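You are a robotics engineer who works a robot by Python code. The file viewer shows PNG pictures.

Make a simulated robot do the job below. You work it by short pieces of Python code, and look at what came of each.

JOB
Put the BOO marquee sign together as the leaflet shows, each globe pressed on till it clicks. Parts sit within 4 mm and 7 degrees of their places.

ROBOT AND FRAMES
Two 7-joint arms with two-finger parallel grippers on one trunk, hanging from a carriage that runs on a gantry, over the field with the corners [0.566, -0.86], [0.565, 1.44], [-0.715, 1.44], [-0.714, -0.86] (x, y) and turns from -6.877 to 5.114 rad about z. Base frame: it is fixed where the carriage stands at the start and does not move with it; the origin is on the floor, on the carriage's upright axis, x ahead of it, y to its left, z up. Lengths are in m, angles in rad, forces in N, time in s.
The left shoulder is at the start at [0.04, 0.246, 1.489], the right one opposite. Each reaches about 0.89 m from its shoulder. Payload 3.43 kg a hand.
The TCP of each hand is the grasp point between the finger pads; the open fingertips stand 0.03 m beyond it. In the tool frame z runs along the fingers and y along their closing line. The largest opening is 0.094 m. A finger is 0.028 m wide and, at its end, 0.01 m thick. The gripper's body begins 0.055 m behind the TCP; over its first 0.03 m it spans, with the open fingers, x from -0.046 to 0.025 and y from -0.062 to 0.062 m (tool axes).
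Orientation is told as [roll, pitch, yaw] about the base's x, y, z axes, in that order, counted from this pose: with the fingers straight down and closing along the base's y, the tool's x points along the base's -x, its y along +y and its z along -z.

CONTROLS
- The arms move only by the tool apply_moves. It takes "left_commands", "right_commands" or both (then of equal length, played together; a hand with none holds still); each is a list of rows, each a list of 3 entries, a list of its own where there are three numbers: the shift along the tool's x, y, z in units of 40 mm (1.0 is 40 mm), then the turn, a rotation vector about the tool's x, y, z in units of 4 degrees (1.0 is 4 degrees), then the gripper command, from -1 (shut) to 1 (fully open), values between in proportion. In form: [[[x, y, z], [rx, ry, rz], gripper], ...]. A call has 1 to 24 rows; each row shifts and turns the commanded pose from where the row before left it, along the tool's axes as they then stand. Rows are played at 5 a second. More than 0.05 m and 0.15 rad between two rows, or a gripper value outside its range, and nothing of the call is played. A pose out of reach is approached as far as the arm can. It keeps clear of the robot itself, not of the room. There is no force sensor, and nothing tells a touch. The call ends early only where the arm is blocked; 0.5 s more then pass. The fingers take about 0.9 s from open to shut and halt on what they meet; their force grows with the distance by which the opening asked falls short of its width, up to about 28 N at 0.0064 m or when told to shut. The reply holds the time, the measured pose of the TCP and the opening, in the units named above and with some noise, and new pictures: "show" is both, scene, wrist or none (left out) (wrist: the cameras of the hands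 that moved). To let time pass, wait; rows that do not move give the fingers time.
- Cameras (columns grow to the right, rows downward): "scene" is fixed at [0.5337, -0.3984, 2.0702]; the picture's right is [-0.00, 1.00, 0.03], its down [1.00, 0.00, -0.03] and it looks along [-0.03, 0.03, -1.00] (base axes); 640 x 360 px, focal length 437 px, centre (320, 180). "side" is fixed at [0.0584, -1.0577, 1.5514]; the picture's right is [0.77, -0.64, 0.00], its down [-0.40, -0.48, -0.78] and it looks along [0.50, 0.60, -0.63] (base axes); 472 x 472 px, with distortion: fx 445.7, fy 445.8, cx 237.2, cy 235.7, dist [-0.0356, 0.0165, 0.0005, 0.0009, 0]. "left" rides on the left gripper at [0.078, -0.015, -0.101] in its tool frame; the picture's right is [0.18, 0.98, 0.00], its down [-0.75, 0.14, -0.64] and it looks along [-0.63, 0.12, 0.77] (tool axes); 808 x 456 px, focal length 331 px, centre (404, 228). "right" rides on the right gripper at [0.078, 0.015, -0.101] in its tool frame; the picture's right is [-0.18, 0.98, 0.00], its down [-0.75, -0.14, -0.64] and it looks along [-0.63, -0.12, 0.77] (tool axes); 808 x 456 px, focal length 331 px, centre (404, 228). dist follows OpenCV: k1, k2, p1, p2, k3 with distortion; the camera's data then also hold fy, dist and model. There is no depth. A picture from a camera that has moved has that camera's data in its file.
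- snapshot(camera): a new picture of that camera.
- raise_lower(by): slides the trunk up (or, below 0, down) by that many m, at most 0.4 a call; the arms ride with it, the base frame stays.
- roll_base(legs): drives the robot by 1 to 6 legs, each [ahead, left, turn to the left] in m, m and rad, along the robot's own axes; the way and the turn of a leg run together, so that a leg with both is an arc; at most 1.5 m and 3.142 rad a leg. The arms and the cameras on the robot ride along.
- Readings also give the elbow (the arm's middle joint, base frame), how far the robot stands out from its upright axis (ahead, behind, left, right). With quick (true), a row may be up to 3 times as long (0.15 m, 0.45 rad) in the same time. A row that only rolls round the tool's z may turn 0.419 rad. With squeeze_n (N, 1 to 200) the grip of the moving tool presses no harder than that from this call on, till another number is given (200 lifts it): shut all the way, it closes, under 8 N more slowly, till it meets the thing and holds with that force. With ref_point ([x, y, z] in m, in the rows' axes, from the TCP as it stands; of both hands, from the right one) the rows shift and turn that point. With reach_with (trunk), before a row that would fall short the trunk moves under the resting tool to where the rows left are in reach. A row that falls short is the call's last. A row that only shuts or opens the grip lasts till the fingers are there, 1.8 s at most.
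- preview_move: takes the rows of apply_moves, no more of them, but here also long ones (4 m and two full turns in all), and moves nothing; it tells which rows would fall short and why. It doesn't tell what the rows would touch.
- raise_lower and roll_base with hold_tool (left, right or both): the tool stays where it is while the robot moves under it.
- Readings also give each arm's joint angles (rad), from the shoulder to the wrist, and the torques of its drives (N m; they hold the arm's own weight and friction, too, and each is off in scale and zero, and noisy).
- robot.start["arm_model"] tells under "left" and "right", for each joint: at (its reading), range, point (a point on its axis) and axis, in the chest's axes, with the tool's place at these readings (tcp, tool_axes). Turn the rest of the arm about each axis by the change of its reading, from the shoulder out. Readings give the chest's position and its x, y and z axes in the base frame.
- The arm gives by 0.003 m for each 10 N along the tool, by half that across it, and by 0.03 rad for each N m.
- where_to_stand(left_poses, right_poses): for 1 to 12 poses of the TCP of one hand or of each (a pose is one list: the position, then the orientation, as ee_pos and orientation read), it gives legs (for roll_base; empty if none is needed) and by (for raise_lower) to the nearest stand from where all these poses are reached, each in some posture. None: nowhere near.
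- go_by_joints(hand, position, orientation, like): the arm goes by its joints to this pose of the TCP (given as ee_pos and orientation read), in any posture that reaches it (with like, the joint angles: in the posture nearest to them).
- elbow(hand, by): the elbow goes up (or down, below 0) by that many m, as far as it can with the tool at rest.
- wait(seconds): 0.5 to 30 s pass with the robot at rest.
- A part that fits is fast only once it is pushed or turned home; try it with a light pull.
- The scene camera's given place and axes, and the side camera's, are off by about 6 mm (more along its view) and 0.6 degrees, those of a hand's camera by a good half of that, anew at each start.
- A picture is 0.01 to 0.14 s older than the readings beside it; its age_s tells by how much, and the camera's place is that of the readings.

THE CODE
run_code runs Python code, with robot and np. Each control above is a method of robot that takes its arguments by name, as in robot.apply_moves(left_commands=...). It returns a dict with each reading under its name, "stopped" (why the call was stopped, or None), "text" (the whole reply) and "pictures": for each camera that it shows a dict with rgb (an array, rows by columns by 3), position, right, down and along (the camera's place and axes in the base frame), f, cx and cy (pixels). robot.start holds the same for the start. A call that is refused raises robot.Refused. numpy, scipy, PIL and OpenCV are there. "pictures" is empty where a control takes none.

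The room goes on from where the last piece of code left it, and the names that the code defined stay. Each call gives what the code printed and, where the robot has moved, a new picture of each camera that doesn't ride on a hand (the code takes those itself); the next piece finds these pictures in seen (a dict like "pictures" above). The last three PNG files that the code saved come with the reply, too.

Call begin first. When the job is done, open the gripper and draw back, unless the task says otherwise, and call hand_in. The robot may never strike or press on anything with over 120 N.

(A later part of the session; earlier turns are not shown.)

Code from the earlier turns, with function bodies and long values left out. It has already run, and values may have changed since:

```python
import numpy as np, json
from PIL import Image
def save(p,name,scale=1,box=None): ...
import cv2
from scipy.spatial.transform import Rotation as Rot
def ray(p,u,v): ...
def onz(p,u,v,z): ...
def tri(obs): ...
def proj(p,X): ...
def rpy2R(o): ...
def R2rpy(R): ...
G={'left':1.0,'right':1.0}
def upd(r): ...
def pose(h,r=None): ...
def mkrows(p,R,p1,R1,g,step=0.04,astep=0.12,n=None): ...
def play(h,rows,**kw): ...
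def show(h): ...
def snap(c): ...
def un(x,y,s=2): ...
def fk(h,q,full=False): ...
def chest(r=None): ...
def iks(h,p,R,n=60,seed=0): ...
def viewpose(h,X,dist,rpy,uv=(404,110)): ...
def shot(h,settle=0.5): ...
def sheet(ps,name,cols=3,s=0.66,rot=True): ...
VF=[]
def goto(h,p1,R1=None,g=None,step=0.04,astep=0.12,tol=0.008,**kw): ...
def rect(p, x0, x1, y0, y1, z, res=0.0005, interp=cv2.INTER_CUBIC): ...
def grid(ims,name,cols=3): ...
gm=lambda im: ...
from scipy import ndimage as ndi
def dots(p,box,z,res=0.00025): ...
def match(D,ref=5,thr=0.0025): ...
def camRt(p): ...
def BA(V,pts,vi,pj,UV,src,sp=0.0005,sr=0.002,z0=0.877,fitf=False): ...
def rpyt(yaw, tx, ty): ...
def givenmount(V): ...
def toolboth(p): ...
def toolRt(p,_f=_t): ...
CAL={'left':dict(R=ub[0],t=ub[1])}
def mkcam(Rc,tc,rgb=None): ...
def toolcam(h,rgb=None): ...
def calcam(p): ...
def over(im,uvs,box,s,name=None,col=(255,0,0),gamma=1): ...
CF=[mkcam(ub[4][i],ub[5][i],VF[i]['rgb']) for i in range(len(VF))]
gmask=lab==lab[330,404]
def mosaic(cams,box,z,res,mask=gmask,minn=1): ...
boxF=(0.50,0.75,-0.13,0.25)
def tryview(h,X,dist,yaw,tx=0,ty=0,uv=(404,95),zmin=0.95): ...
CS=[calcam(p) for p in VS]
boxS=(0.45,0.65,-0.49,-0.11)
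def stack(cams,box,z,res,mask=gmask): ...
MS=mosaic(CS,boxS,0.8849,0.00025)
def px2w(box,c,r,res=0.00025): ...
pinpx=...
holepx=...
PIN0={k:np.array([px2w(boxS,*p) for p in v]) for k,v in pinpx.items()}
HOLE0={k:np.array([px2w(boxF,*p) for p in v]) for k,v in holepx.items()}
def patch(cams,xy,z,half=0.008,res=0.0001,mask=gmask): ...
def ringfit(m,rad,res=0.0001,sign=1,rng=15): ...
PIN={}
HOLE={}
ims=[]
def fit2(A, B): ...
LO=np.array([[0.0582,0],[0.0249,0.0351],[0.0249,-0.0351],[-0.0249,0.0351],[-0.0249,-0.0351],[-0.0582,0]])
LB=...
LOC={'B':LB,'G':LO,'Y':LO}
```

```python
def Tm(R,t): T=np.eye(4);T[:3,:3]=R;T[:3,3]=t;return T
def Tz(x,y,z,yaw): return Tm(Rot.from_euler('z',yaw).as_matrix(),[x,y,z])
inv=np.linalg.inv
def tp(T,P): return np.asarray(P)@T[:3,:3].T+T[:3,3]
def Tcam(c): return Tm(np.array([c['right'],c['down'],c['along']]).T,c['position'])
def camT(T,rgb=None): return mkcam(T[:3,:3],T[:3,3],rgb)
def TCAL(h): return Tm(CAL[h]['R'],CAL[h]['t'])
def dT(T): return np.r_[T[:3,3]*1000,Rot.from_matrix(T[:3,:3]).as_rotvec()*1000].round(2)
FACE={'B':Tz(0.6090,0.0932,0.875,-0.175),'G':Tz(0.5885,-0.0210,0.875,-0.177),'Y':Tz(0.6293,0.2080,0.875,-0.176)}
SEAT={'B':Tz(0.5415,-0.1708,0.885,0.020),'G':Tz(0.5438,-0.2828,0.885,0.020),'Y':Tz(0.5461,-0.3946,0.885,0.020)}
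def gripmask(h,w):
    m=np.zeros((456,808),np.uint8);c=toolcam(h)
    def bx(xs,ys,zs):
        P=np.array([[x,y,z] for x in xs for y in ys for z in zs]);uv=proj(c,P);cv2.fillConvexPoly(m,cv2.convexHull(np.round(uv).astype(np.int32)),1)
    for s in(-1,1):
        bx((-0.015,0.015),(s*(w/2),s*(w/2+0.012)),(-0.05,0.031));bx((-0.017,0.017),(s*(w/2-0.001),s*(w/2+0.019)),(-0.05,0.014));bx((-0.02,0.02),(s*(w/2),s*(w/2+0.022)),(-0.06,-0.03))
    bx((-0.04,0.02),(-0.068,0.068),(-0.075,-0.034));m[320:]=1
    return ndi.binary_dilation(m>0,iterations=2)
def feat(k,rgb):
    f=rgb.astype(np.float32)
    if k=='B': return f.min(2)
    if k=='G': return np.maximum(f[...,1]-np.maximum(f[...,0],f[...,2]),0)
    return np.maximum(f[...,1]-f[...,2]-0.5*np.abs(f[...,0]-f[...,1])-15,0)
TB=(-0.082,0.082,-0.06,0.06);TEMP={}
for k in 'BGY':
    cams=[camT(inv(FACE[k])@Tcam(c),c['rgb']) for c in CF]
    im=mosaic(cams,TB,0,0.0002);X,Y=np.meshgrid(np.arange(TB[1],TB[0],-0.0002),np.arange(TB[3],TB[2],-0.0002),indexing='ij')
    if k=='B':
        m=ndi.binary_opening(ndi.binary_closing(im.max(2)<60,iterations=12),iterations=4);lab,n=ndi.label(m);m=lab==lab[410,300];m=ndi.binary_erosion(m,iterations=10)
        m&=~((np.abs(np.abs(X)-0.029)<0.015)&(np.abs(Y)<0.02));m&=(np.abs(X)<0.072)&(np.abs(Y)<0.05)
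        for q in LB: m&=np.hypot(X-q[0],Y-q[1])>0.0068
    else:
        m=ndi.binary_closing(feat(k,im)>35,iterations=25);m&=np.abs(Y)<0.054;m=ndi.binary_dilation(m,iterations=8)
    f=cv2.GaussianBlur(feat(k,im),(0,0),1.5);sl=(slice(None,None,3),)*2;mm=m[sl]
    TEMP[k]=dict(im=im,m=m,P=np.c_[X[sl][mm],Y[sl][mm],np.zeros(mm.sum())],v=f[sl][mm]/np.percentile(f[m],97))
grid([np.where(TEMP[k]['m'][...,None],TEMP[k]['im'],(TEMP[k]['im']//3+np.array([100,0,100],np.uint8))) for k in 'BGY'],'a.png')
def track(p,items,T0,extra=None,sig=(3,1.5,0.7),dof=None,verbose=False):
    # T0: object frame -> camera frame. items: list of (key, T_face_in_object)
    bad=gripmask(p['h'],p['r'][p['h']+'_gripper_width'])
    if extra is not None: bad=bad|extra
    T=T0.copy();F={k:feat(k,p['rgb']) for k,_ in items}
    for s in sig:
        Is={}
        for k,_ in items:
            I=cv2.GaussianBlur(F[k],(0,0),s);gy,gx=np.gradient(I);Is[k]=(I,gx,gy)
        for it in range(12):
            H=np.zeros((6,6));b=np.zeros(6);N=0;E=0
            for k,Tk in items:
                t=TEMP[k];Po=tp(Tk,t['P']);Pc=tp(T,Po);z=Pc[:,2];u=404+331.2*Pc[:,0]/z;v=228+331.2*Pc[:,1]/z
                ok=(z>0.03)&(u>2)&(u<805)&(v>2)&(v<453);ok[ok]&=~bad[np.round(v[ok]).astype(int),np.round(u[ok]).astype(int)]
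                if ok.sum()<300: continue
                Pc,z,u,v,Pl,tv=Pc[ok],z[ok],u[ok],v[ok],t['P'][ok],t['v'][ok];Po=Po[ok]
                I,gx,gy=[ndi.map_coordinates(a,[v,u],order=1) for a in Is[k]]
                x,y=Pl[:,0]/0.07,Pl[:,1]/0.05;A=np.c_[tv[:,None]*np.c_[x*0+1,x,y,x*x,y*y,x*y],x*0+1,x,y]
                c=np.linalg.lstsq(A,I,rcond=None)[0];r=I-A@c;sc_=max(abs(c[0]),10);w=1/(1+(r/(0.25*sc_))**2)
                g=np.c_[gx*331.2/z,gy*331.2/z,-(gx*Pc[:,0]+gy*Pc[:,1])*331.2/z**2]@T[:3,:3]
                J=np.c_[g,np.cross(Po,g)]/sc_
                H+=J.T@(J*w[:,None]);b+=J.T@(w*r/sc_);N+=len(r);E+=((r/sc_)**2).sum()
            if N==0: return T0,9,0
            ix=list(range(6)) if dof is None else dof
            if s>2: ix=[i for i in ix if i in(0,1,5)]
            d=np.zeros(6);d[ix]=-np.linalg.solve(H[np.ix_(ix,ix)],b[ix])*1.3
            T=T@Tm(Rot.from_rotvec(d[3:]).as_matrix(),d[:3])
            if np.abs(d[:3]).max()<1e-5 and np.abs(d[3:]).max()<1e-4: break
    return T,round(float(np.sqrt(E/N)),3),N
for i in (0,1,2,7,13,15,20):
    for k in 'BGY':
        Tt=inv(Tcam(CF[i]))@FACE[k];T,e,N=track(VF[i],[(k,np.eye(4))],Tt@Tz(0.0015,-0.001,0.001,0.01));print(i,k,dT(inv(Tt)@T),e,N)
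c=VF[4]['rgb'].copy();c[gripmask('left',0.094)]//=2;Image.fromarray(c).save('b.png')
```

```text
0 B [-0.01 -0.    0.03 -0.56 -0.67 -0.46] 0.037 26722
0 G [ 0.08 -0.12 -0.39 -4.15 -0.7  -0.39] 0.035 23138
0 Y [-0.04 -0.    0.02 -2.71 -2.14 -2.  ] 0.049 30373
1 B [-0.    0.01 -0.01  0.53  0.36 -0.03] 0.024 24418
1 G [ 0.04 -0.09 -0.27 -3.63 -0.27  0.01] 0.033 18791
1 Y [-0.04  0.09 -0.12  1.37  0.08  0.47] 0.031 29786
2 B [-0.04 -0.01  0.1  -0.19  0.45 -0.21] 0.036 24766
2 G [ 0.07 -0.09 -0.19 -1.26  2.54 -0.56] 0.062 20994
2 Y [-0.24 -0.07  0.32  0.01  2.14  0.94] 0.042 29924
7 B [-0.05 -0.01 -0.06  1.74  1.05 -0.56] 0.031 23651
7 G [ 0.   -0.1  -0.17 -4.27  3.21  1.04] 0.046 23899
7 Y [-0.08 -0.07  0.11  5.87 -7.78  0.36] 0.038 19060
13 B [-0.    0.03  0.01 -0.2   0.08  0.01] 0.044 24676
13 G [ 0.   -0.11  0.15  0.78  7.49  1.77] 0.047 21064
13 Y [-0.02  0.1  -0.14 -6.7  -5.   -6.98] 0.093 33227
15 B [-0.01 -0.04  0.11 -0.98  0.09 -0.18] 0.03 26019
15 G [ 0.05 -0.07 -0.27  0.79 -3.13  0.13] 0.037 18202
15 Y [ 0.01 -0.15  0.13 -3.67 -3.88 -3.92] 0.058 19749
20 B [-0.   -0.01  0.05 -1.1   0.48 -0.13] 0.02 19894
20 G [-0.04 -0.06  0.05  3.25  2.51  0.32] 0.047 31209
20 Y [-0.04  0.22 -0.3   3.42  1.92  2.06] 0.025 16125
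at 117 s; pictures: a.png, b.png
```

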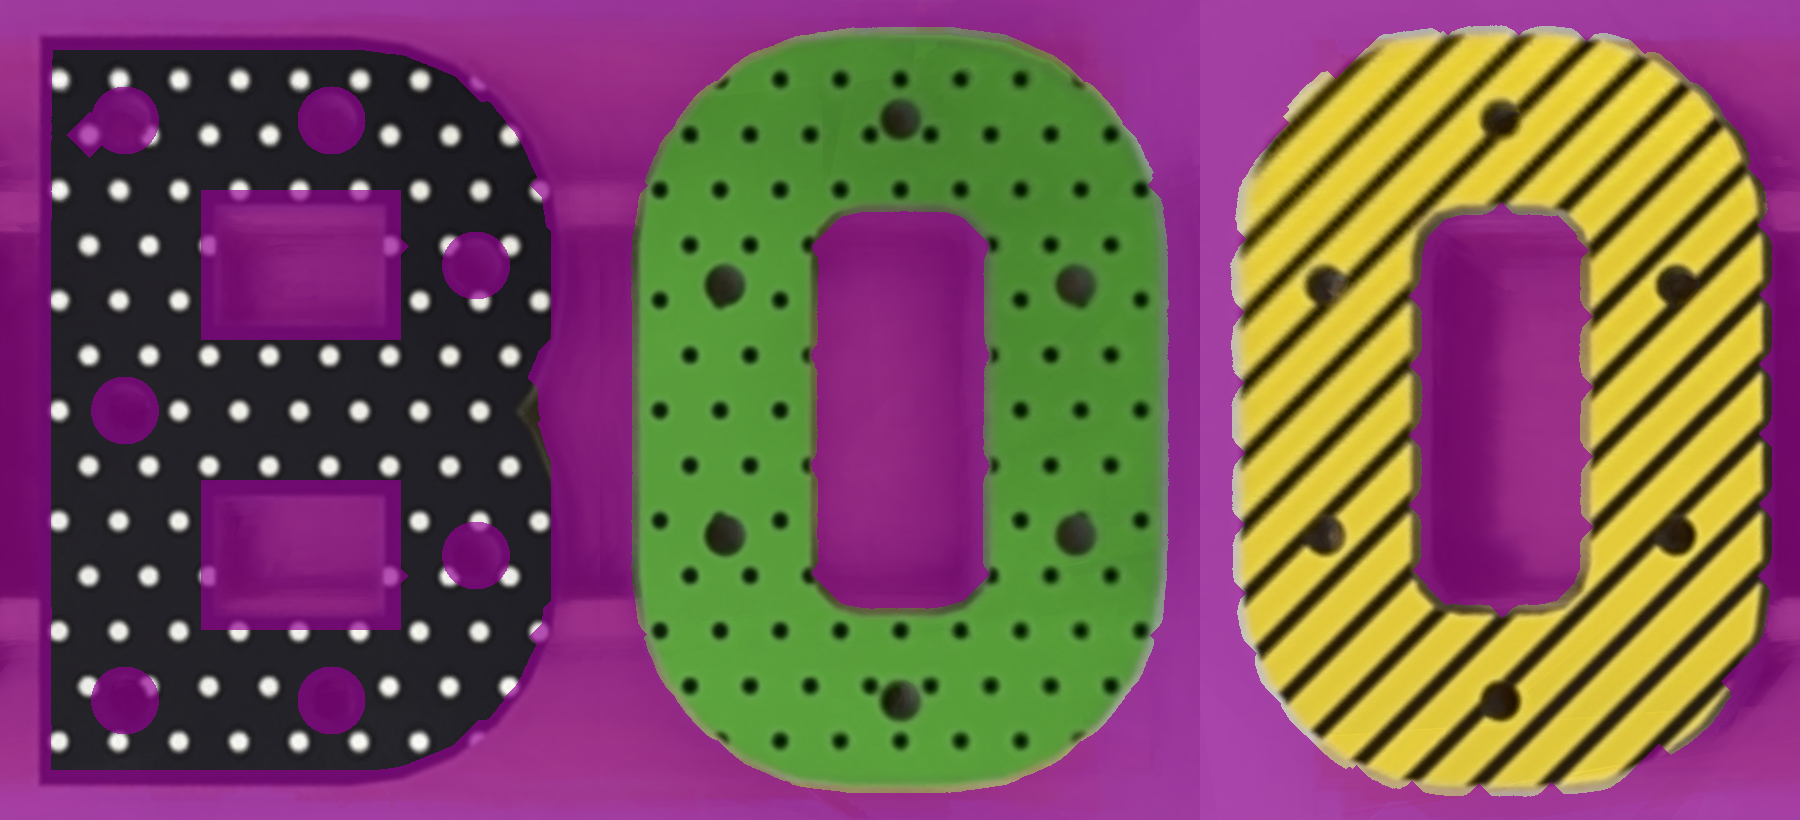

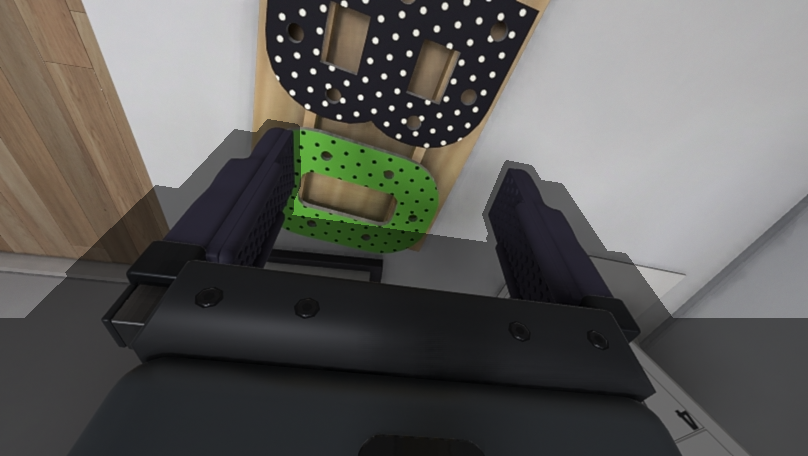

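```python
def gripmask(h,w):
    m=np.zeros((456,808),np.uint8);c=toolcam(h)
    def bx(xs,ys,zs):
        P=np.array([[x,y,z] for x in xs for y in ys for z in zs]);uv=proj(c,P);cv2.fillConvexPoly(m,cv2.convexHull(np.round(uv).astype(np.int32)),1)
    for s in(-1,1):
        bx((-0.015,0.015),(s*(w/2),s*(w/2+0.012)),(-0.05,0.031));bx((-0.017,0.017),(s*(w/2-0.001),s*(w/2+0.019)),(-0.05,0.014));bx((-0.02,0.02),(s*(w/2),s*(w/2+0.022)),(-0.06,-0.04))
    bx((-0.04,0.02),(-0.068,0.068),(-0.075,-0.049));m[320:]=1
    return ndi.binary_dilation(m>0,iterations=2)
def vrect(c,A,B,z0,z1,res=0.0001):
    A=np.array(A);B=np.array(B);n=int(np.linalg.norm(B-A)/res);s=np.linspace(0,1,n);zs=np.arange(z1,z0,-res)
    P=np.zeros((len(zs),n,3));P[...,:2]=A+(B-A)*s[:,None];P[...,2]=zs[:,None]
    uv=proj(c,P).astype(np.float32);im=cv2.remap(c['rgb'],uv[...,0],uv[...,1],cv2.INTER_CUBIC)
    for z in np.arange(np.ceil(z0*1000),z1*1000):
        r=int(round((z1-z/1000)/res));L=30 if z%5==0 else 12
        if r<len(zs): im[r,:L]=(255,0,0);im[r,-L:]=(255,0,0)
    return im
A=tp(FACE['G'],[0.06,0.052,0])[:2];B_=tp(FACE['G'],[-0.06,0.052,0])[:2]
i1=vrect(CF[11],A,B_,0.845,0.88)
A=tp(FACE['B'],[-0.0745,0.06,0])[:2];B_=tp(FACE['B'],[-0.0745,-0.06,0])[:2]
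i2=vrect(CF[14],A,B_,0.845,0.88)
grid([i1[:,:1195],i2[:,:1195]],'a.png',1)
def sweep(cams,box,zs,res=0.0005):
    o=[]
    for z in zs:
        s=stack(cams,box,z,res).mean(3);s=s[~np.isnan(s).any(axis=(1,2))];m=s.mean(0);gy,gx=np.gradient(m);o.append((gx**2+gy**2).mean())
    print(len(s),[(round(float(z),3),round(float(a),1)) for z,a in zip(zs,o)])
sweep(CS,(0.615,0.64,-0.47,-0.44),np.arange(0.846,0.868,0.002))
sweep(CF,(0.495,0.525,-0.10,-0.07),np.arange(0.846,0.868,0.002))
```

```text
6 [(0.846, 14.5), (0.848, 16.5), (0.85, 20.4), (0.852, 24.0), (0.854, 26.4), (0.856, 30.2), (0.858, 33.5), (0.86, 34.5), (0.862, 35.0), (0.864, 33.1), (0.866, 25.4), (0.868, 19.4)]
4 [(0.846, 5.2), (0.848, 4.5), (0.85, 6.7), (0.852, 5.1), (0.854, 4.5), (0.856, 4.1), (0.858, 3.7), (0.86, 3.3), (0.862, 4.9), (0.864, 4.6), (0.866, 12.7), (0.868, 14.2)]
at 117 s; pictures: a.png
```

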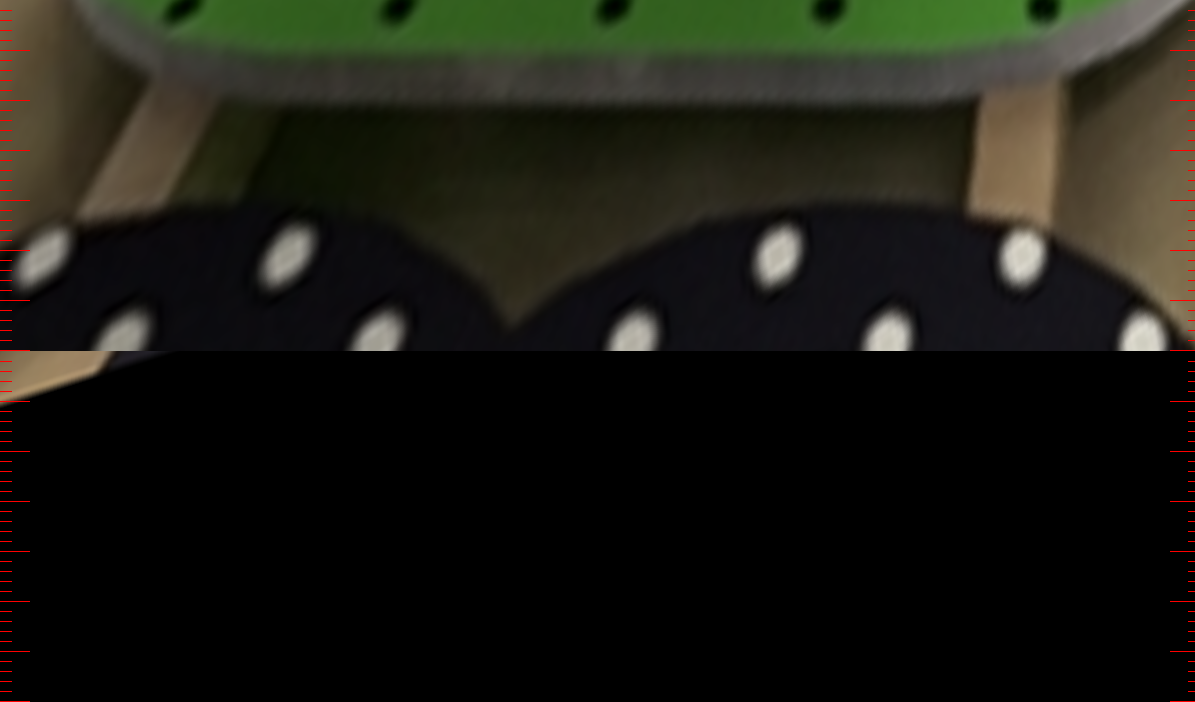

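```python
def Ttool(p): R,t=toolboth(p);return Tm(R,t)
def setg(h,w=None,g=None,**kw):
    G[h]=float(np.clip(w/0.047-1,-1,1)) if g is None else g
    return play(h,[[[0,0,0],[0,0,0],G[h]]],**kw)
def rel(h,D,step=0.02,astep=0.06,n=None,**kw): # D: 4x4 in the tool frame
    return play(h,mkrows(np.zeros(3),np.eye(3),D[:3,3],D[:3,:3],G[h],step,astep,n),**kw)
def gT(h,T,**kw): return goto(h,T[:3,3],T[:3,:3],**kw)
def grasp(x,y,z,yaw): return Tm(rpy2R([0,0,yaw]),[x,y,z])
def up(T,dz): T=T.copy();T[2,3]+=dz;return T
def seeface(h,k,Tw):
    p=shot(h);Tt=Ttool(p);T,e,N=track(p,[(k,np.eye(4))],inv(Tt@TCAL(h))@Tw)
    return p,TCAL(h)@T,e,N   # face in the tool frame
GR={'B':grasp(0,-0.0002,0.022,-np.pi/2)}
goto('left',[0.58,-0.05,1.03],rpy2R([0,0,-1.2]))
gT('left',up(FACE['B']@GR['B'],0.06));setg('left',0.048)
gT('left',up(FACE['B']@GR['B'],0.02),step=0.02)
for i in range(3):
    p,Tf,e,N=seeface('left','B',FACE['B']);Dl=Tf@up(GR['B'],0.02);print('err vis',dT(Dl),'err read',dT(inv(Ttool(p))@up(FACE['B']@GR['B'],0.02)),e,N)
    if i<2: rel('left',Dl)
show('left');save(np.rot90(p['rgb'],2).copy(),'a.png',2)
```

```text
err vis [ 0.74 -1.24 -0.46 -0.09 -3.36  4.14] err read [ 0.8  -1.28 -0.52  0.19 -3.21  2.77] 0.041 21675
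err vis [-0.54 -1.05  0.59  1.66  4.79  4.2 ] err read [-0.28 -0.91  0.97  2.46  3.81  4.35] 0.041 21613
err vis [ 0.94  0.04 -0.67  0.17 -3.57 -4.59] err read [ 1.28 -0.71 -0.79 -0.28 -3.7  -4.45] 0.042 21675
left [0.6084, 0.0921, 0.9165] [0.0, 0.003, -1.75] w 0.0484 q [1.213, 0.901, -2.155, 1.117, -0.688, 0.129, 0.18] elb [0.4153, 0.0883, 1.3978] t 125.3
at 125 s; pictures: scene, side, a.png
```

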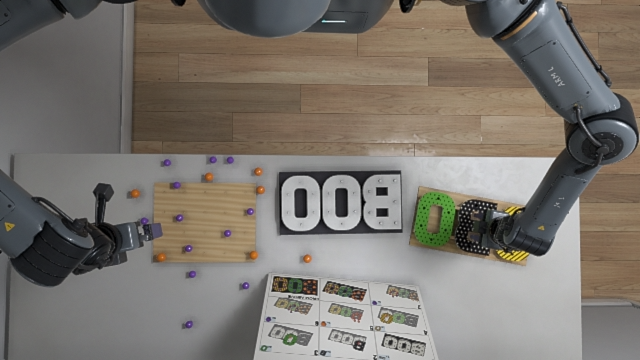

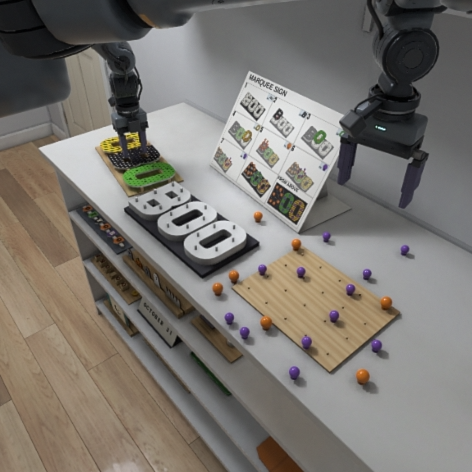

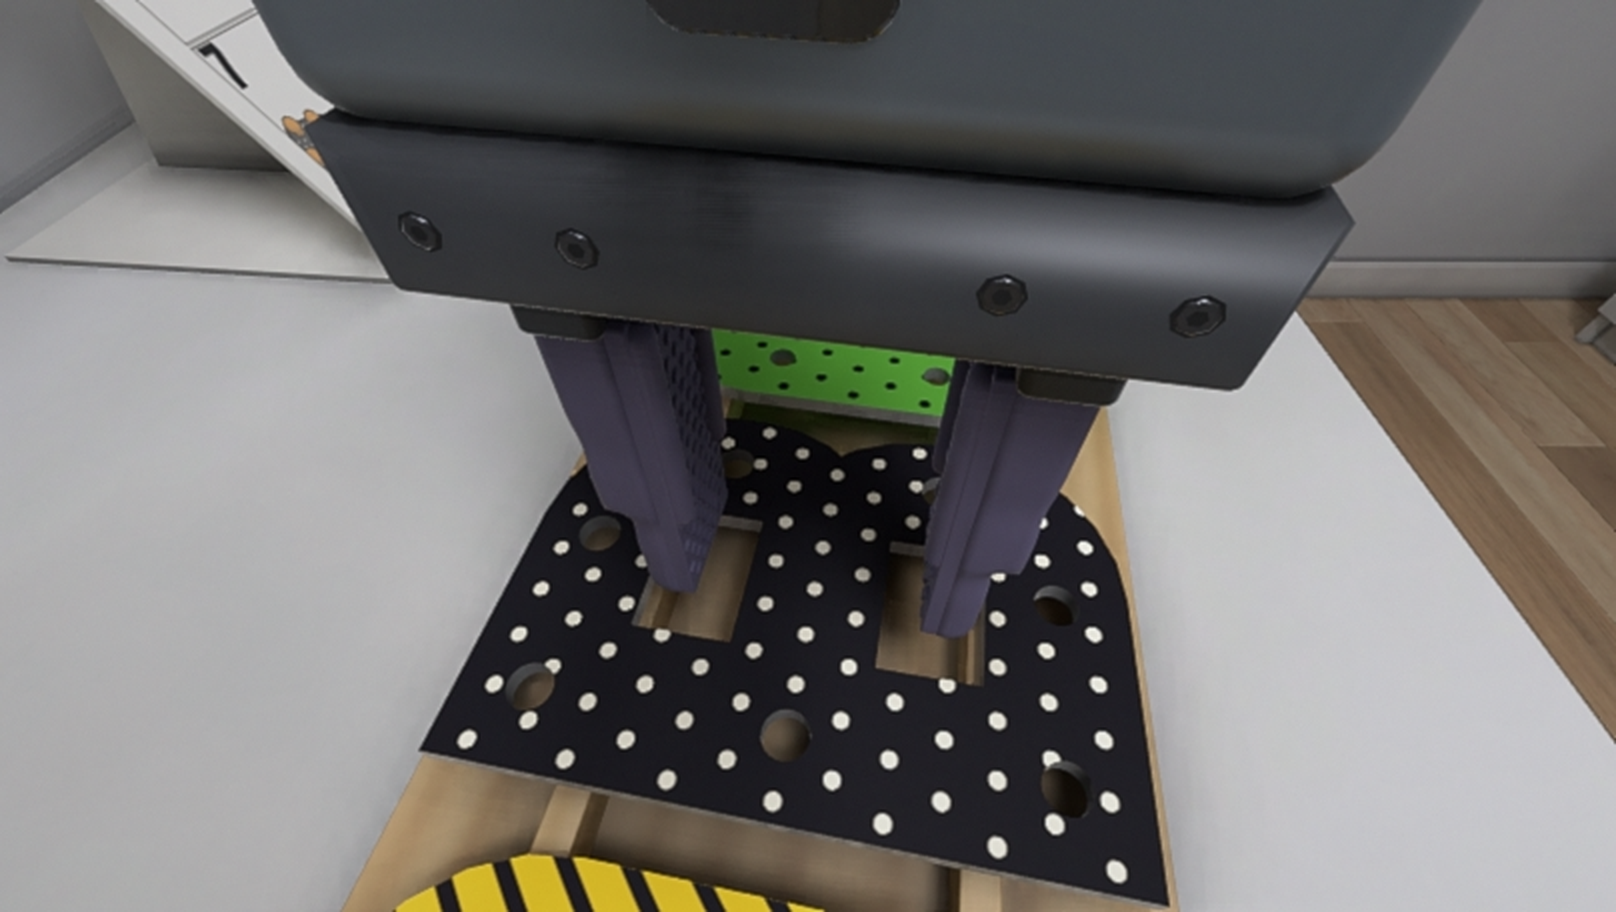

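```python
def vis(k='B'):
    p,Tf,e,N=seeface('left',k,FACE[k]);return inv(Tf),p
def D6(v): v=np.array(v,float)/1000;return Tm(Rot.from_rotvec(v[3:]).as_matrix(),v[:3])
Tref,p=vis();cum=np.eye(4);LOG=[]
for v in [[0]*6,[0]*6,[.5,0,0,0,0,0],[.5,0,0,0,0,0],[.5,0,0,0,0,0],[-.5,0,0,0,0,0],[-.5,0,0,0,0,0],[-.5,0,0,0,0,0],[0,.5,0,0,0,0],[0,.5,0,0,0,0],[0,.5,0,0,0,0],[0,-.5,0,0,0,0],[0,-.5,0,0,0,0],[0,-.5,0,0,0,0],
          [0,0,-3,0,0,0],[0,0,-3,0,0,0],[0,0,-10,0,0,0],[0,0,10,0,0,0],[0,0,3,0,0,0],[0,0,3,0,0,0],[0,0,-16,0,0,0],[0,0,16,0,0,0]]:
    rel('left',D6(v));cum=cum@D6(v);T,p=vis();print(v[:3],'cmd',dT(cum)[:3],'act-cmd',dT(inv(cum)@inv(Tref)@T),np.array(p['r']['left_joint angles']),p['r']['chest position'][2])
```

```text
[0, 0, 0] cmd [0. 0. 0.] act-cmd [-0.03  0.05 -0.02 -0.14 -0.07  0.06] [ 1.213  0.901 -2.155  1.117 -0.688  0.129  0.18 ] 1.4937
[0, 0, 0] cmd [0. 0. 0.] act-cmd [-0.04  0.05 -0.01 -0.15 -0.08  0.07] [ 1.213  0.901 -2.155  1.117 -0.688  0.129  0.18 ] 1.4937
[0.5, 0, 0] cmd [0.5 0.  0. ] act-cmd [ 0.47 -0.17  0.03  0.06 -0.3   0.01] [ 1.211  0.901 -2.155  1.114 -0.688  0.131  0.178] 1.4937
[0.5, 0, 0] cmd [1. 0. 0.] act-cmd [ 0.12  0.78  0.08  0.11 -0.38  0.12] [ 1.211  0.897 -2.155  1.11  -0.688  0.133  0.176] 1.4937
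[0.5, 0, 0] cmd [1.5 0.  0. ] act-cmd [-0.37  0.75 -0.91  0.1  -0.21  0.07] [ 1.215  0.901 -2.155  1.114 -0.689  0.131  0.176] 1.4937
[-0.5, 0, 0] cmd [1. 0. 0.] act-cmd [ 0.09  0.77 -0.89  0.11 -0.25  0.17] [ 1.215  0.899 -2.155  1.114 -0.689  0.131  0.176] 1.4937
[-0.5, 0, 0] cmd [0.5 0.  0. ] act-cmd [ 0.6   0.76 -0.89  0.1  -0.18  0.15] [ 1.215  0.901 -2.155  1.114 -0.689  0.131  0.176] 1.4937
[-0.5, 0, 0] cmd [0. 0. 0.] act-cmd [ 0.07  0.96 -0.88 -0.02 -0.32  0.17] [ 1.215  0.899 -2.155  1.115 -0.689  0.129  0.178] 1.4937
[0, 0.5, 0] cmd [0.  0.5 0. ] act-cmd [ 0.09  0.44 -0.86  0.04 -0.24  0.14] [ 1.215  0.899 -2.155  1.115 -0.689  0.129  0.178] 1.4937
[0, 0.5, 0] cmd [0. 1. 0.] act-cmd [-0.73  1.07 -0.82 -0.03 -0.23  0.24] [ 1.213  0.897 -2.154  1.114 -0.691  0.129  0.18 ] 1.4937
[0, 0.5, 0] cmd [0.  1.5 0. ] act-cmd [-0.73  0.58 -0.84 -0.1  -0.21  0.21] [ 1.215  0.897 -2.154  1.114 -0.691  0.129  0.18 ] 1.4937
[0, -0.5, 0] cmd [0. 1. 0.] act-cmd [-0.72  1.07 -0.84 -0.05 -0.22  0.21] [ 1.213  0.899 -2.154  1.115 -0.691  0.129  0.178] 1.4937
[0, -0.5, 0] cmd [0.  0.5 0. ] act-cmd [-0.4   1.07 -0.84  0.1   0.13  0.24] [ 1.213  0.897 -2.154  1.115 -0.691  0.129  0.178] 1.4937
[0, -0.5, 0] cmd [0. 0. 0.] act-cmd [ 0.42  0.33 -0.79 -0.12 -0.33 -0.06] [ 1.213  0.901 -2.154  1.117 -0.689  0.129  0.178] 1.4937
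[0, 0, -3] cmd [ 0.  0. -3.] act-cmd [ 0.62  1.33  0.22 -0.1  -0.21  0.12] [ 1.218  0.902 -2.154  1.119 -0.695  0.129  0.176] 1.4937
[0, 0, -3] cmd [ 0.  0. -6.] act-cmd [-0.29  1.51  0.19 -0.2  -0.09  0.12] [ 1.225  0.909 -2.152  1.133 -0.702  0.122  0.178] 1.4937
[0, 0, -10] cmd [  0.   0. -16.] act-cmd [ 0.08  0.55 -0.49 -0.25 -0.15 -0.04] [ 1.251  0.935 -2.149  1.171 -0.723  0.11   0.176] 1.4937
[0, 0, 10] cmd [ 0.  0. -6.] act-cmd [-1.31 -0.03 -0.23 -0.33 -0.46  0.07] [ 1.223  0.916 -2.145  1.143 -0.705  0.115  0.176] 1.4937
[0, 0, 3] cmd [ 0.  0. -3.] act-cmd [-0.35 -0.23 -0.2  -0.24 -0.09  0.17] [ 1.216  0.909 -2.145  1.129 -0.698  0.12   0.175] 1.4937
[0, 0, 3] cmd [0. 0. 0.] act-cmd [-0.2   0.85 -0.21 -0.08  0.17  0.17] [ 1.208  0.901 -2.143  1.114 -0.695  0.126  0.173] 1.4937
[0, 0, -16] cmd [  0.   0. -16.] act-cmd [-0.81  1.14 -1.45 -0.03 -0.21  0.15] [ 1.25   0.937 -2.138  1.175 -0.731  0.105  0.173] 1.4937
[0, 0, 16] cmd [0. 0. 0.] act-cmd [-0.07  0.87 -0.83 -0.33 -0.39  0.16] [ 1.204  0.902 -2.135  1.114 -0.7    0.122  0.168] 1.4937
at 146 s; pictures: scene, side
```

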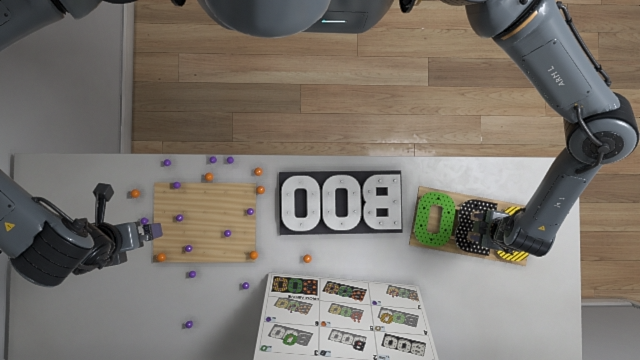

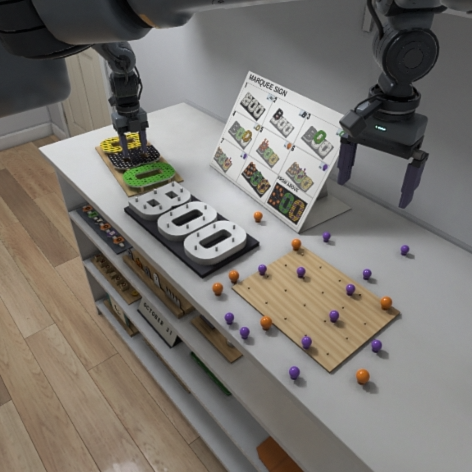

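```python
def trans(D): E=np.eye(4);E[:3,3]=D[:3,3];return E
p,Tf,e,N=seeface('left','B',FACE['B']);rel('left',trans(Tf@up(GR['B'],0.011)))
p,Tf,e,N=seeface('left','B',FACE['B']);Dl=Tf@GR['B'];print(dT(Dl))
rel('left',trans(Dl),step=0.005)
p,Tf,e,N=seeface('left','B',FACE['B']);print('at grasp',dT(Tf@GR['B']),e,'face moved',dT(inv(FACE['B'])@Ttool(p)@Tf))
setg('left',g=-1,squeeze_n=20)
p1,Tf,e,N=seeface('left','B',FACE['B']);print('gripped',dT(Tf@GR['B']),e,p1['r']['left_gripper_width'])
rel('left',D6([0,0,-15,0,0,0]),step=0.005)
p2=shot('left');T,e,N=track(p2,[('B',np.eye(4))],inv(TCAL('left'))@Tf);HELD=TCAL('left')@T;print('lifted',dT(HELD@GR['B']),e,p2['r']['left_gripper_width'])
sheet([p,p2],'a.png',2,1.0)
```

```text
[ 0.22  0.11 10.   -0.09 -3.63 -4.46]
at grasp [ 0.18 -1.25  0.94 -0.17 -4.05 -4.61] 0.05 face moved [ 0.04 -0.49  1.02 -1.78 -0.24 -0.32]
gripped [ 0.06 -0.11  0.82 -1.11 -3.23 -1.41] 0.058 0.0332
lifted [ 0.04 -0.11  0.83 -1.03 -2.6  -1.39] 0.062 0.0332
at 153 s; pictures: scene, side, a.png
```

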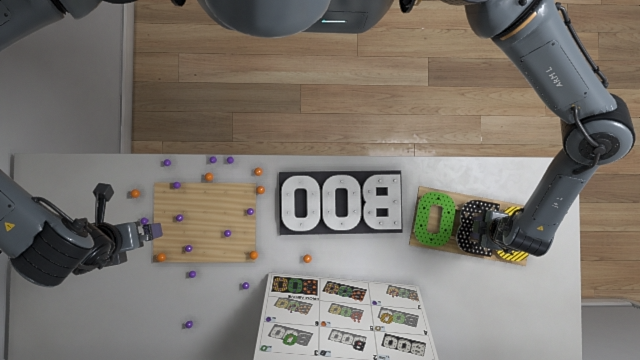

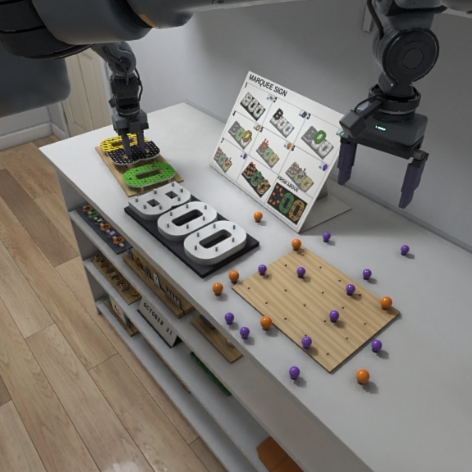

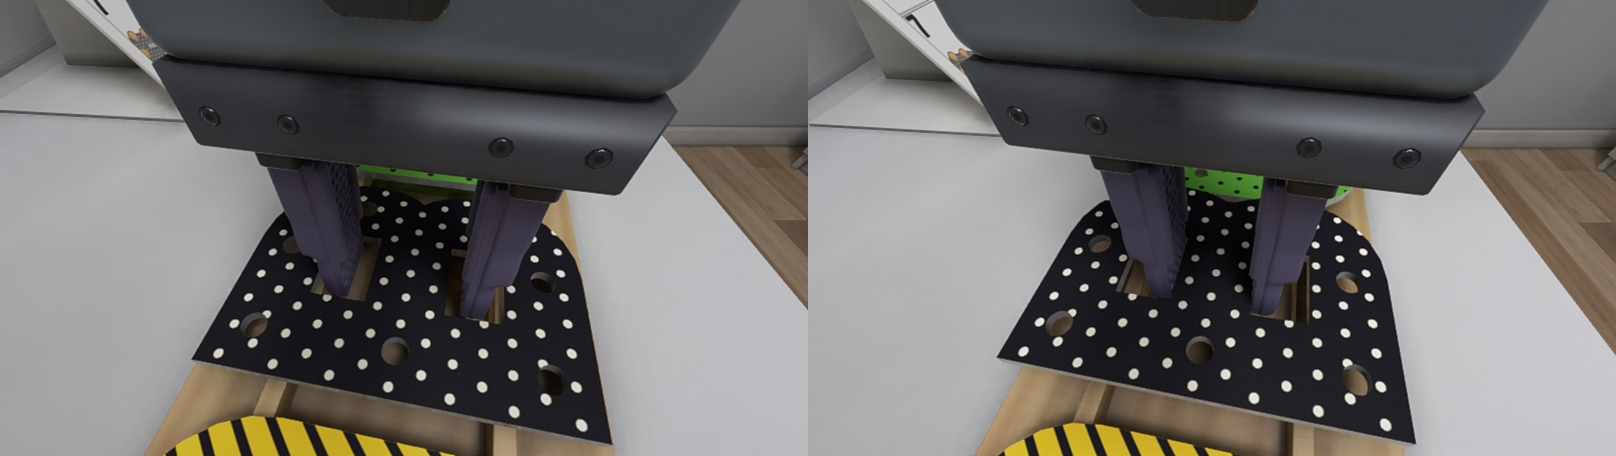

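```python
def held(h,k,H):
    p=shot(h);T,e,N=track(p,[(k,np.eye(4))],inv(TCAL(h))@H);return p,TCAL(h)@T,e
def hover(h,k,H,dz,iters=3,tolp=0.7,tolr=6):
    for i in range(iters):
        p,H,e=held(h,k,H);Tt=Ttool(p);Dl=inv(Tt)@up(SEAT[k],0.005+dz)@inv(H);err=dT(inv(up(SEAT[k],0.005+dz))@Tt@H);print('face vs goal',err,e)
        if i==iters-1 or (np.abs(err[:3]).max()<tolp and np.abs(err[3:]).max()<tolr): break
        rel(h,Dl if np.abs(err[3:]).max()>=tolr else Tm(np.eye(3),Tt[:3,:3].T@(up(SEAT[k],0.005+dz)[:3,3]-(Tt@H)[:3,3])))
    return p,H
rel('left',D6([0,0,-50,0,0,0]))
gT('left',up(SEAT['B'],0.06)@inv(HELD),step=0.025)
gT('left',up(SEAT['B'],0.028)@inv(HELD),step=0.015)
p,HELD=hover('left','B',HELD,0.016,4)
def pinsW(ks='BGY',z=0.011): return np.vstack([tp(SEAT[k],np.c_[LOC[k],np.full(len(LOC[k]),z)]) for k in ks])
c=over(p['rgb'],proj(calcam(p),pinsW()),(150,0,650,300),3);Image.fromarray(np.rot90(c,2).copy()).save('a.png')
```

```text
face vs goal [ 2.14  1.54  7.94  3.49 -1.2   1.16] 0.072
face vs goal [-1.54 -1.33 -0.18  4.27 -1.57  0.88] 0.07
face vs goal [ 1.25  1.44  0.5   1.83 -0.19  1.83] 0.069
face vs goal [-1.5  -0.99 -0.93  2.69  0.03  2.32] 0.07
at 162 s; pictures: scene, side, a.png
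```

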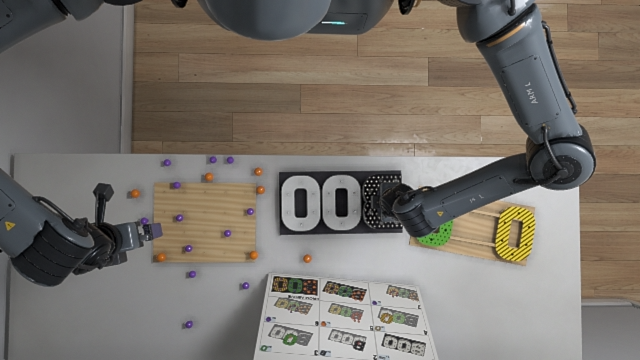

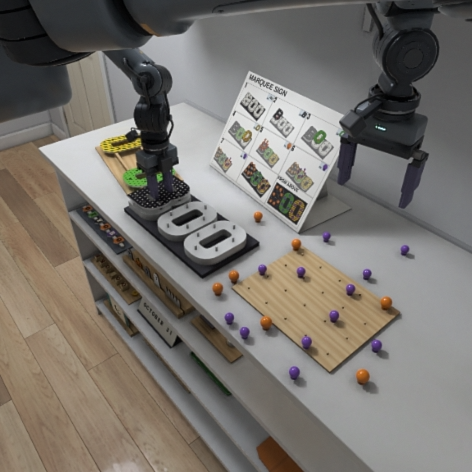

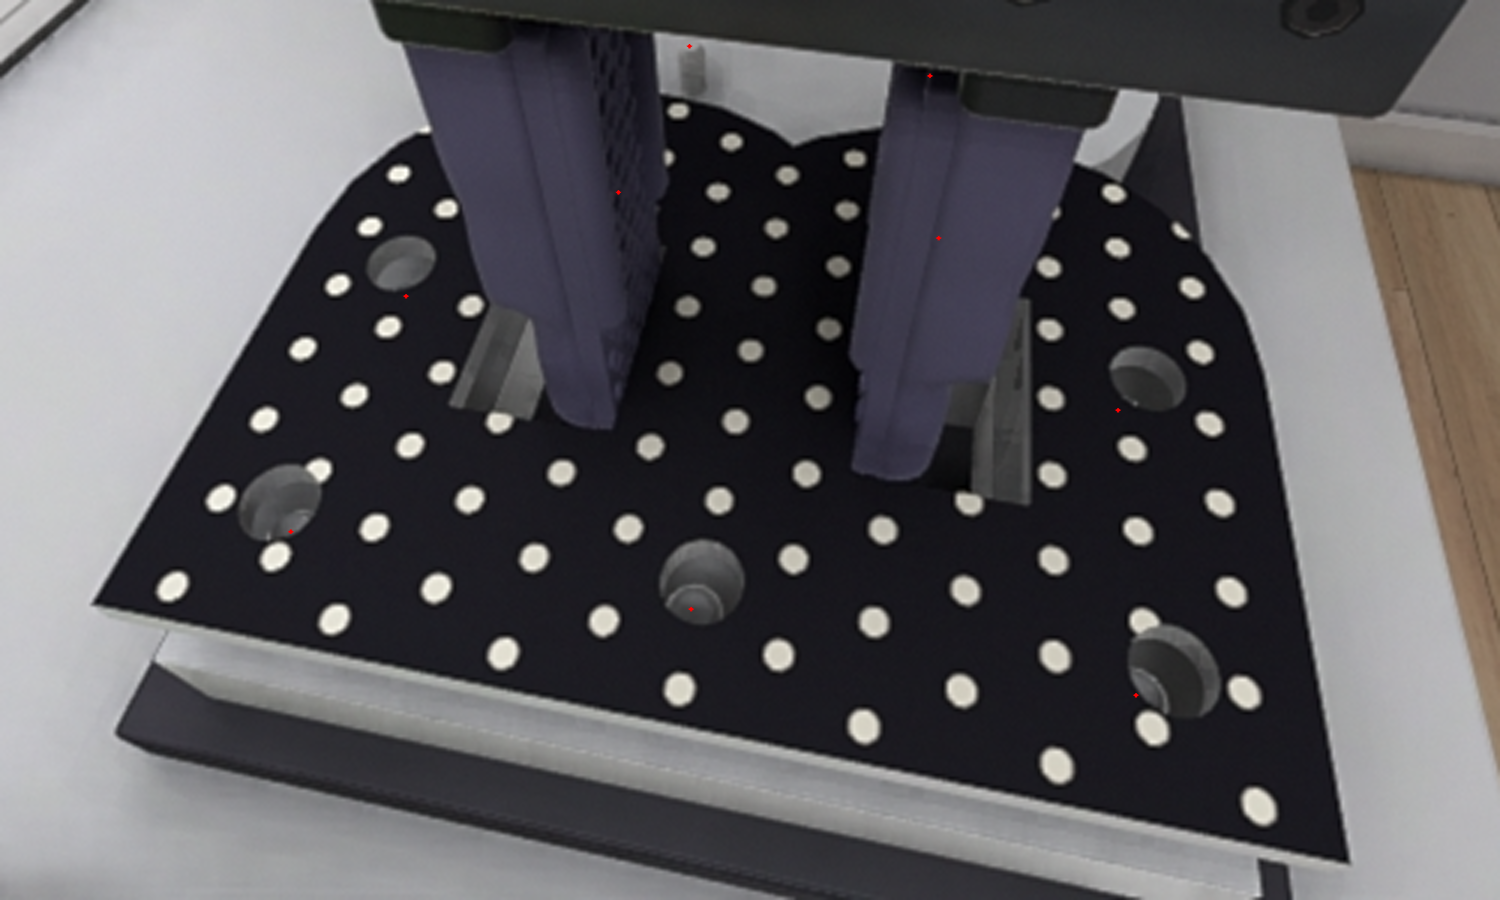

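```python
def wmove(h,d,step=0.02,n=None): # shift in base axes
    R=pose(h)[1];return rel(h,Tm(np.eye(3),R.T@np.asarray(d,float)),step=step,n=n)
def ferr(h,k,H):
    p,H,e=held(h,k,H);Tt=Ttool(p);F=Tt@H;S=up(SEAT[k],0.005)
    err=np.r_[(F[:3,3]-S[:3,3])*1000,dT(inv(S)@F)[3:]];print('face-seat',err.round(2),'in hand',dT(H@GR[k]),e);return p,H,err
p,HELD,err=ferr('left','B',HELD)
wmove('left',[-err[0]*0.0005,-err[1]*0.0005,-0.002]);p,HELD,err=ferr('left','B',HELD)
for i in range(3):
    if np.abs(err[:2]).max()<0.9: break
    wmove('left',[-err[0]*0.0005,-err[1]*0.0005,0]);p,HELD,err=ferr('left','B',HELD)
if np.abs(err[:2]).max()<1.0:
    wmove('left',[0,0,0.007-err[2]/1000],step=0.002);p,HELD,err=ferr('left','B',HELD)
c=over(p['rgb'],proj(calcam(p),pinsW()),(150,0,650,300),3);Image.fromarray(np.rot90(c,2).copy()).save('a.png')
```

```text
face-seat [-1.48 -0.96 15.06  2.7   0.13  2.33] in hand [ 0.01 -0.1   0.87 -0.64 -1.32 -1.27] 0.07
face-seat [ 0.13 -0.69 12.5   3.17 -0.44  1.52] in hand [ 0.01 -0.1   0.87 -0.64 -1.28 -1.25] 0.068
face-seat [ 0.22 -1.4   8.3   3.    0.38  1.51] in hand [ 0.01 -0.1   0.87 -0.62 -1.29 -1.22] 0.062
at 165 s; pictures: scene, side, a.png
```

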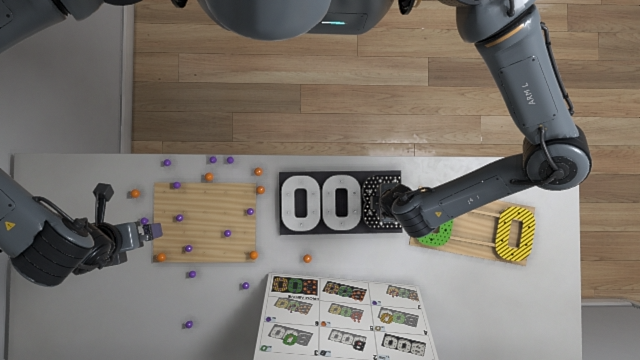

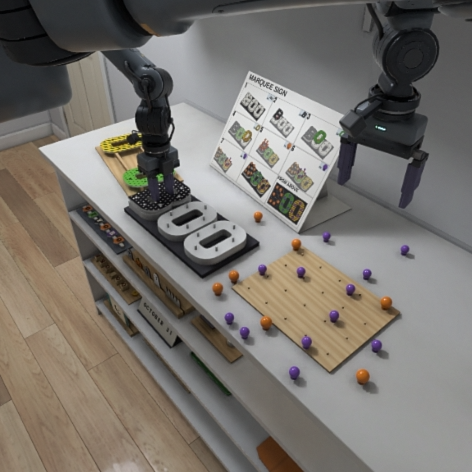

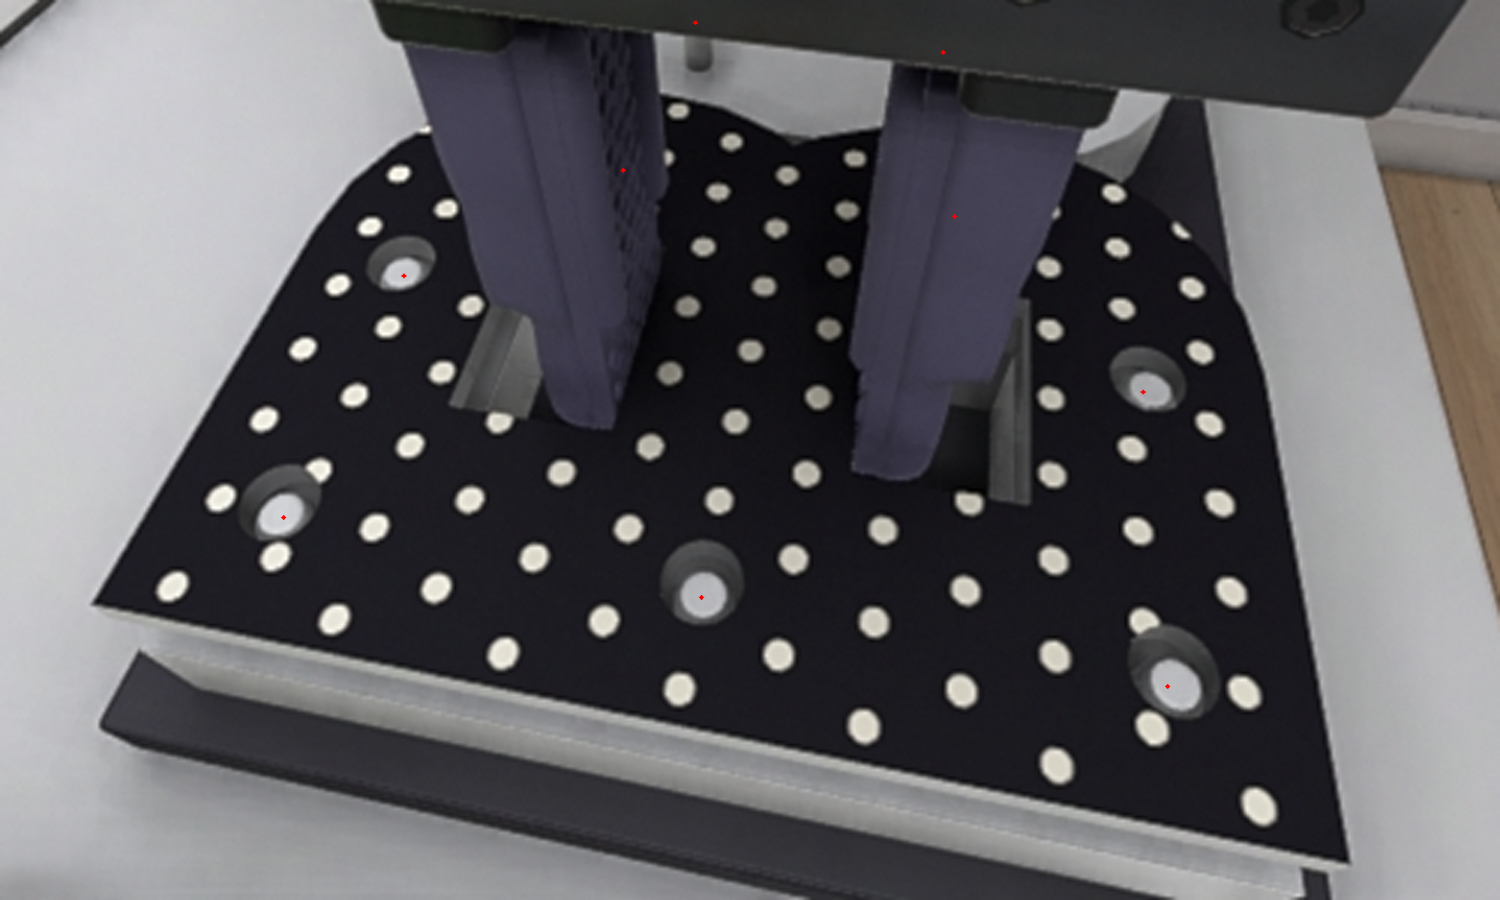

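```python
wmove('left',[0,0.0007,-0.004],step=0.002);p,HELD,err=ferr('left','B',HELD)
wmove('left',[-err[0]*0.0004,-err[1]*0.0004,-0.003],step=0.002);p,HELD,err=ferr('left','B',HELD)
wmove('left',[0,0,-err[2]/1000-0.0008],step=0.001);p,HELD,err=ferr('left','B',HELD)
print(p['r']['left_joint torques'])
setg('left',0.046);p,HELD,err=ferr('left','B',HELD)
wmove('left',[0,0,0.02],step=0.007)
p2,Tf,e,N=seeface('left','B',up(SEAT['B'],0.005));print(dT(inv(SEAT['B'])@Ttool(p2)@Tf),e)
wmove('left',[0,0,0.05])
p3,Tf,e,N=seeface('left','B',up(SEAT['B'],0.005));print(dT(inv(SEAT['B'])@Ttool(p3)@Tf),e)
sheet([p,p3],'a.png',2,1.0)
```

```text
face-seat [-0.18 -0.29  3.    1.33 -0.09  1.97] in hand [ 0.03 -0.1   0.86 -0.7  -2.35 -1.24] 0.045
face-seat [-0.44  0.03  0.96  1.09  0.11  2.4 ] in hand [ 0.05 -0.11  0.83 -0.83 -2.82 -1.25] 0.054
face-seat [ 0.56 -0.46  0.94  2.19  3.69  0.41] in hand [ 0.04 -0.11  0.83 -0.86 -2.77 -1.24] 0.056
[17.01, 2.83, 4.78, 0.46, -0.08, -0.56, 0.1]
face-seat [ 0.86 -0.47 -0.97 -0.77  1.85 -0.66] in hand [-0.73  0.37  0.11 -1.1  -9.38 -1.97] 0.068
[ 1.25  0.62  3.96 -0.96  1.25 -0.85] 0.046
[ 1.01  0.05  3.62 -1.06  1.87 -0.76] 0.028
at 173 s; pictures: scene, side, a.png
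```

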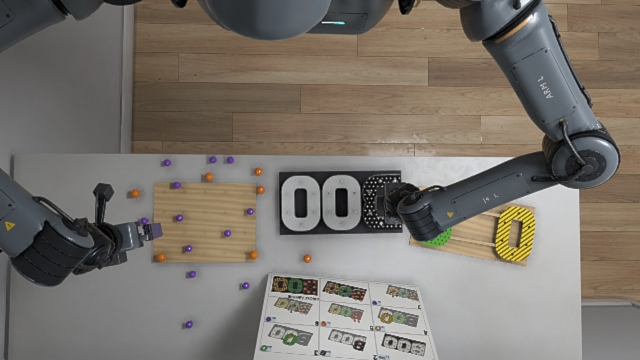

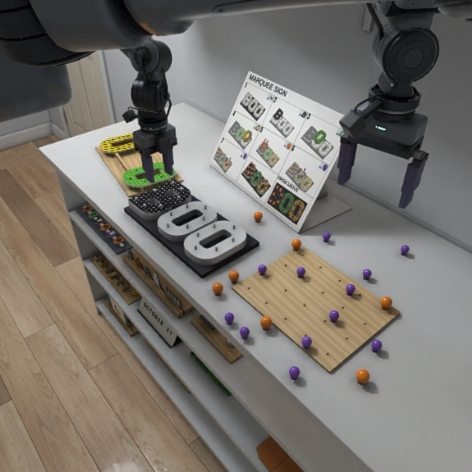

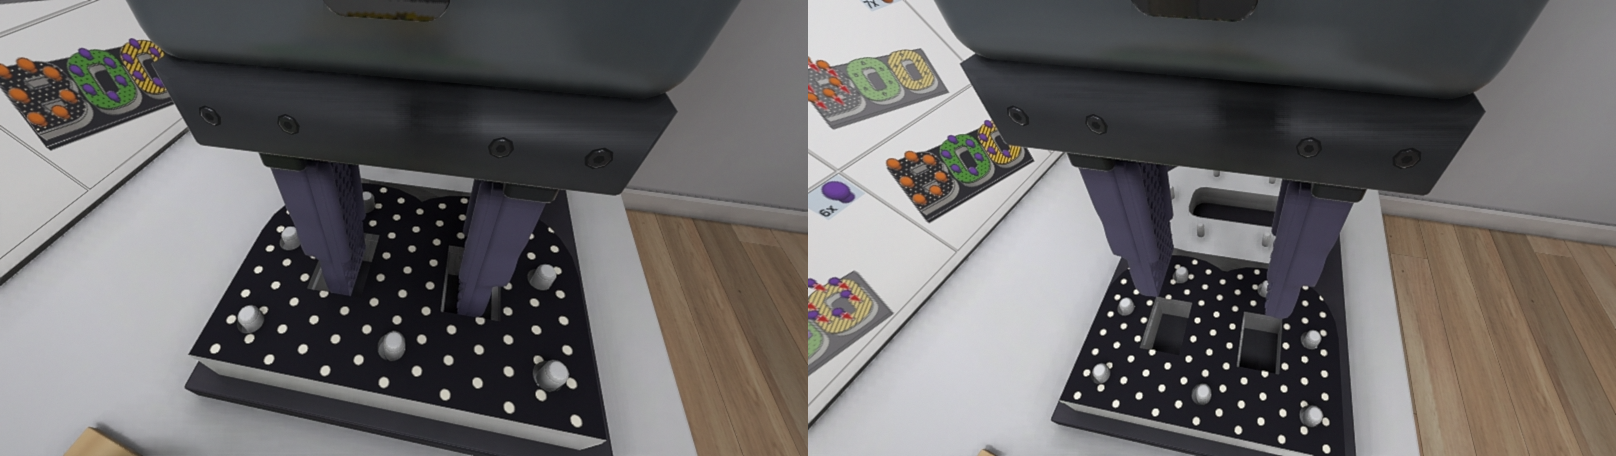

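```python
GR['G']=grasp(0,-0.0348,0.024,-np.pi);GR['Y']=GR['G'].copy()
def seek(h,k,dz,iters=4,tol=0.8):
    for i in range(iters):
        p,Tf,e,N=seeface(h,k,FACE[k]);Dl=Tf@up(GR[k],dz);er=dT(Dl);print('to go',er,e)
        if i==iters-1 or (np.abs(er[:3]).max()<tol and np.abs(er[3:]).max()<7): break
        v=er.copy();v[:3]=np.where(np.abs(v[:3])>3,v[:3]-np.sign(v[:3])*0.6,v[:3]*0.6);v[3:]=np.where(np.abs(v[3:])>=7,v[3:],0)
        rel(h,D6(v),step=0.008)
    return p,Tf
goto('left',[0.56,-0.1,1.0],rpy2R([0,0,-2.5]))
gT('left',up(FACE['G']@GR['G'],0.06));setg('left',0.05)
gT('left',up(FACE['G']@GR['G'],0.02),step=0.02)
p,Tf=seek('left','G',0.012)
print('face moved',dT(inv(FACE['G'])@Ttool(p)@Tf));show('left');save(np.rot90(p['rgb'],2).copy(),'a.png',2)
```

```text
to go [ 0.49  1.77  7.82 -2.52  5.27 -1.44] 0.087
to go [-0.09 -0.33  0.88 -2.47  5.52 -1.06] 0.09
to go [-0.11 -0.27  0.9  -2.56  5.52 -1.03] 0.091
to go [-0.08 -0.3   0.87 -2.65  5.51 -1.09] 0.091
face moved [ 0.23 -0.02  0.01 -1.52 -3.04  0.18]
left [0.5821, -0.0553, 0.9129] [-0.001, -0.002, 2.963] w 0.0503 q [1.253, 0.82, -2.149, 1.47, -0.747, -0.141, -1.084] elb [0.4372, 0.0702, 1.3927] t 181.3
at 181 s; pictures: scene, side, a.png
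```

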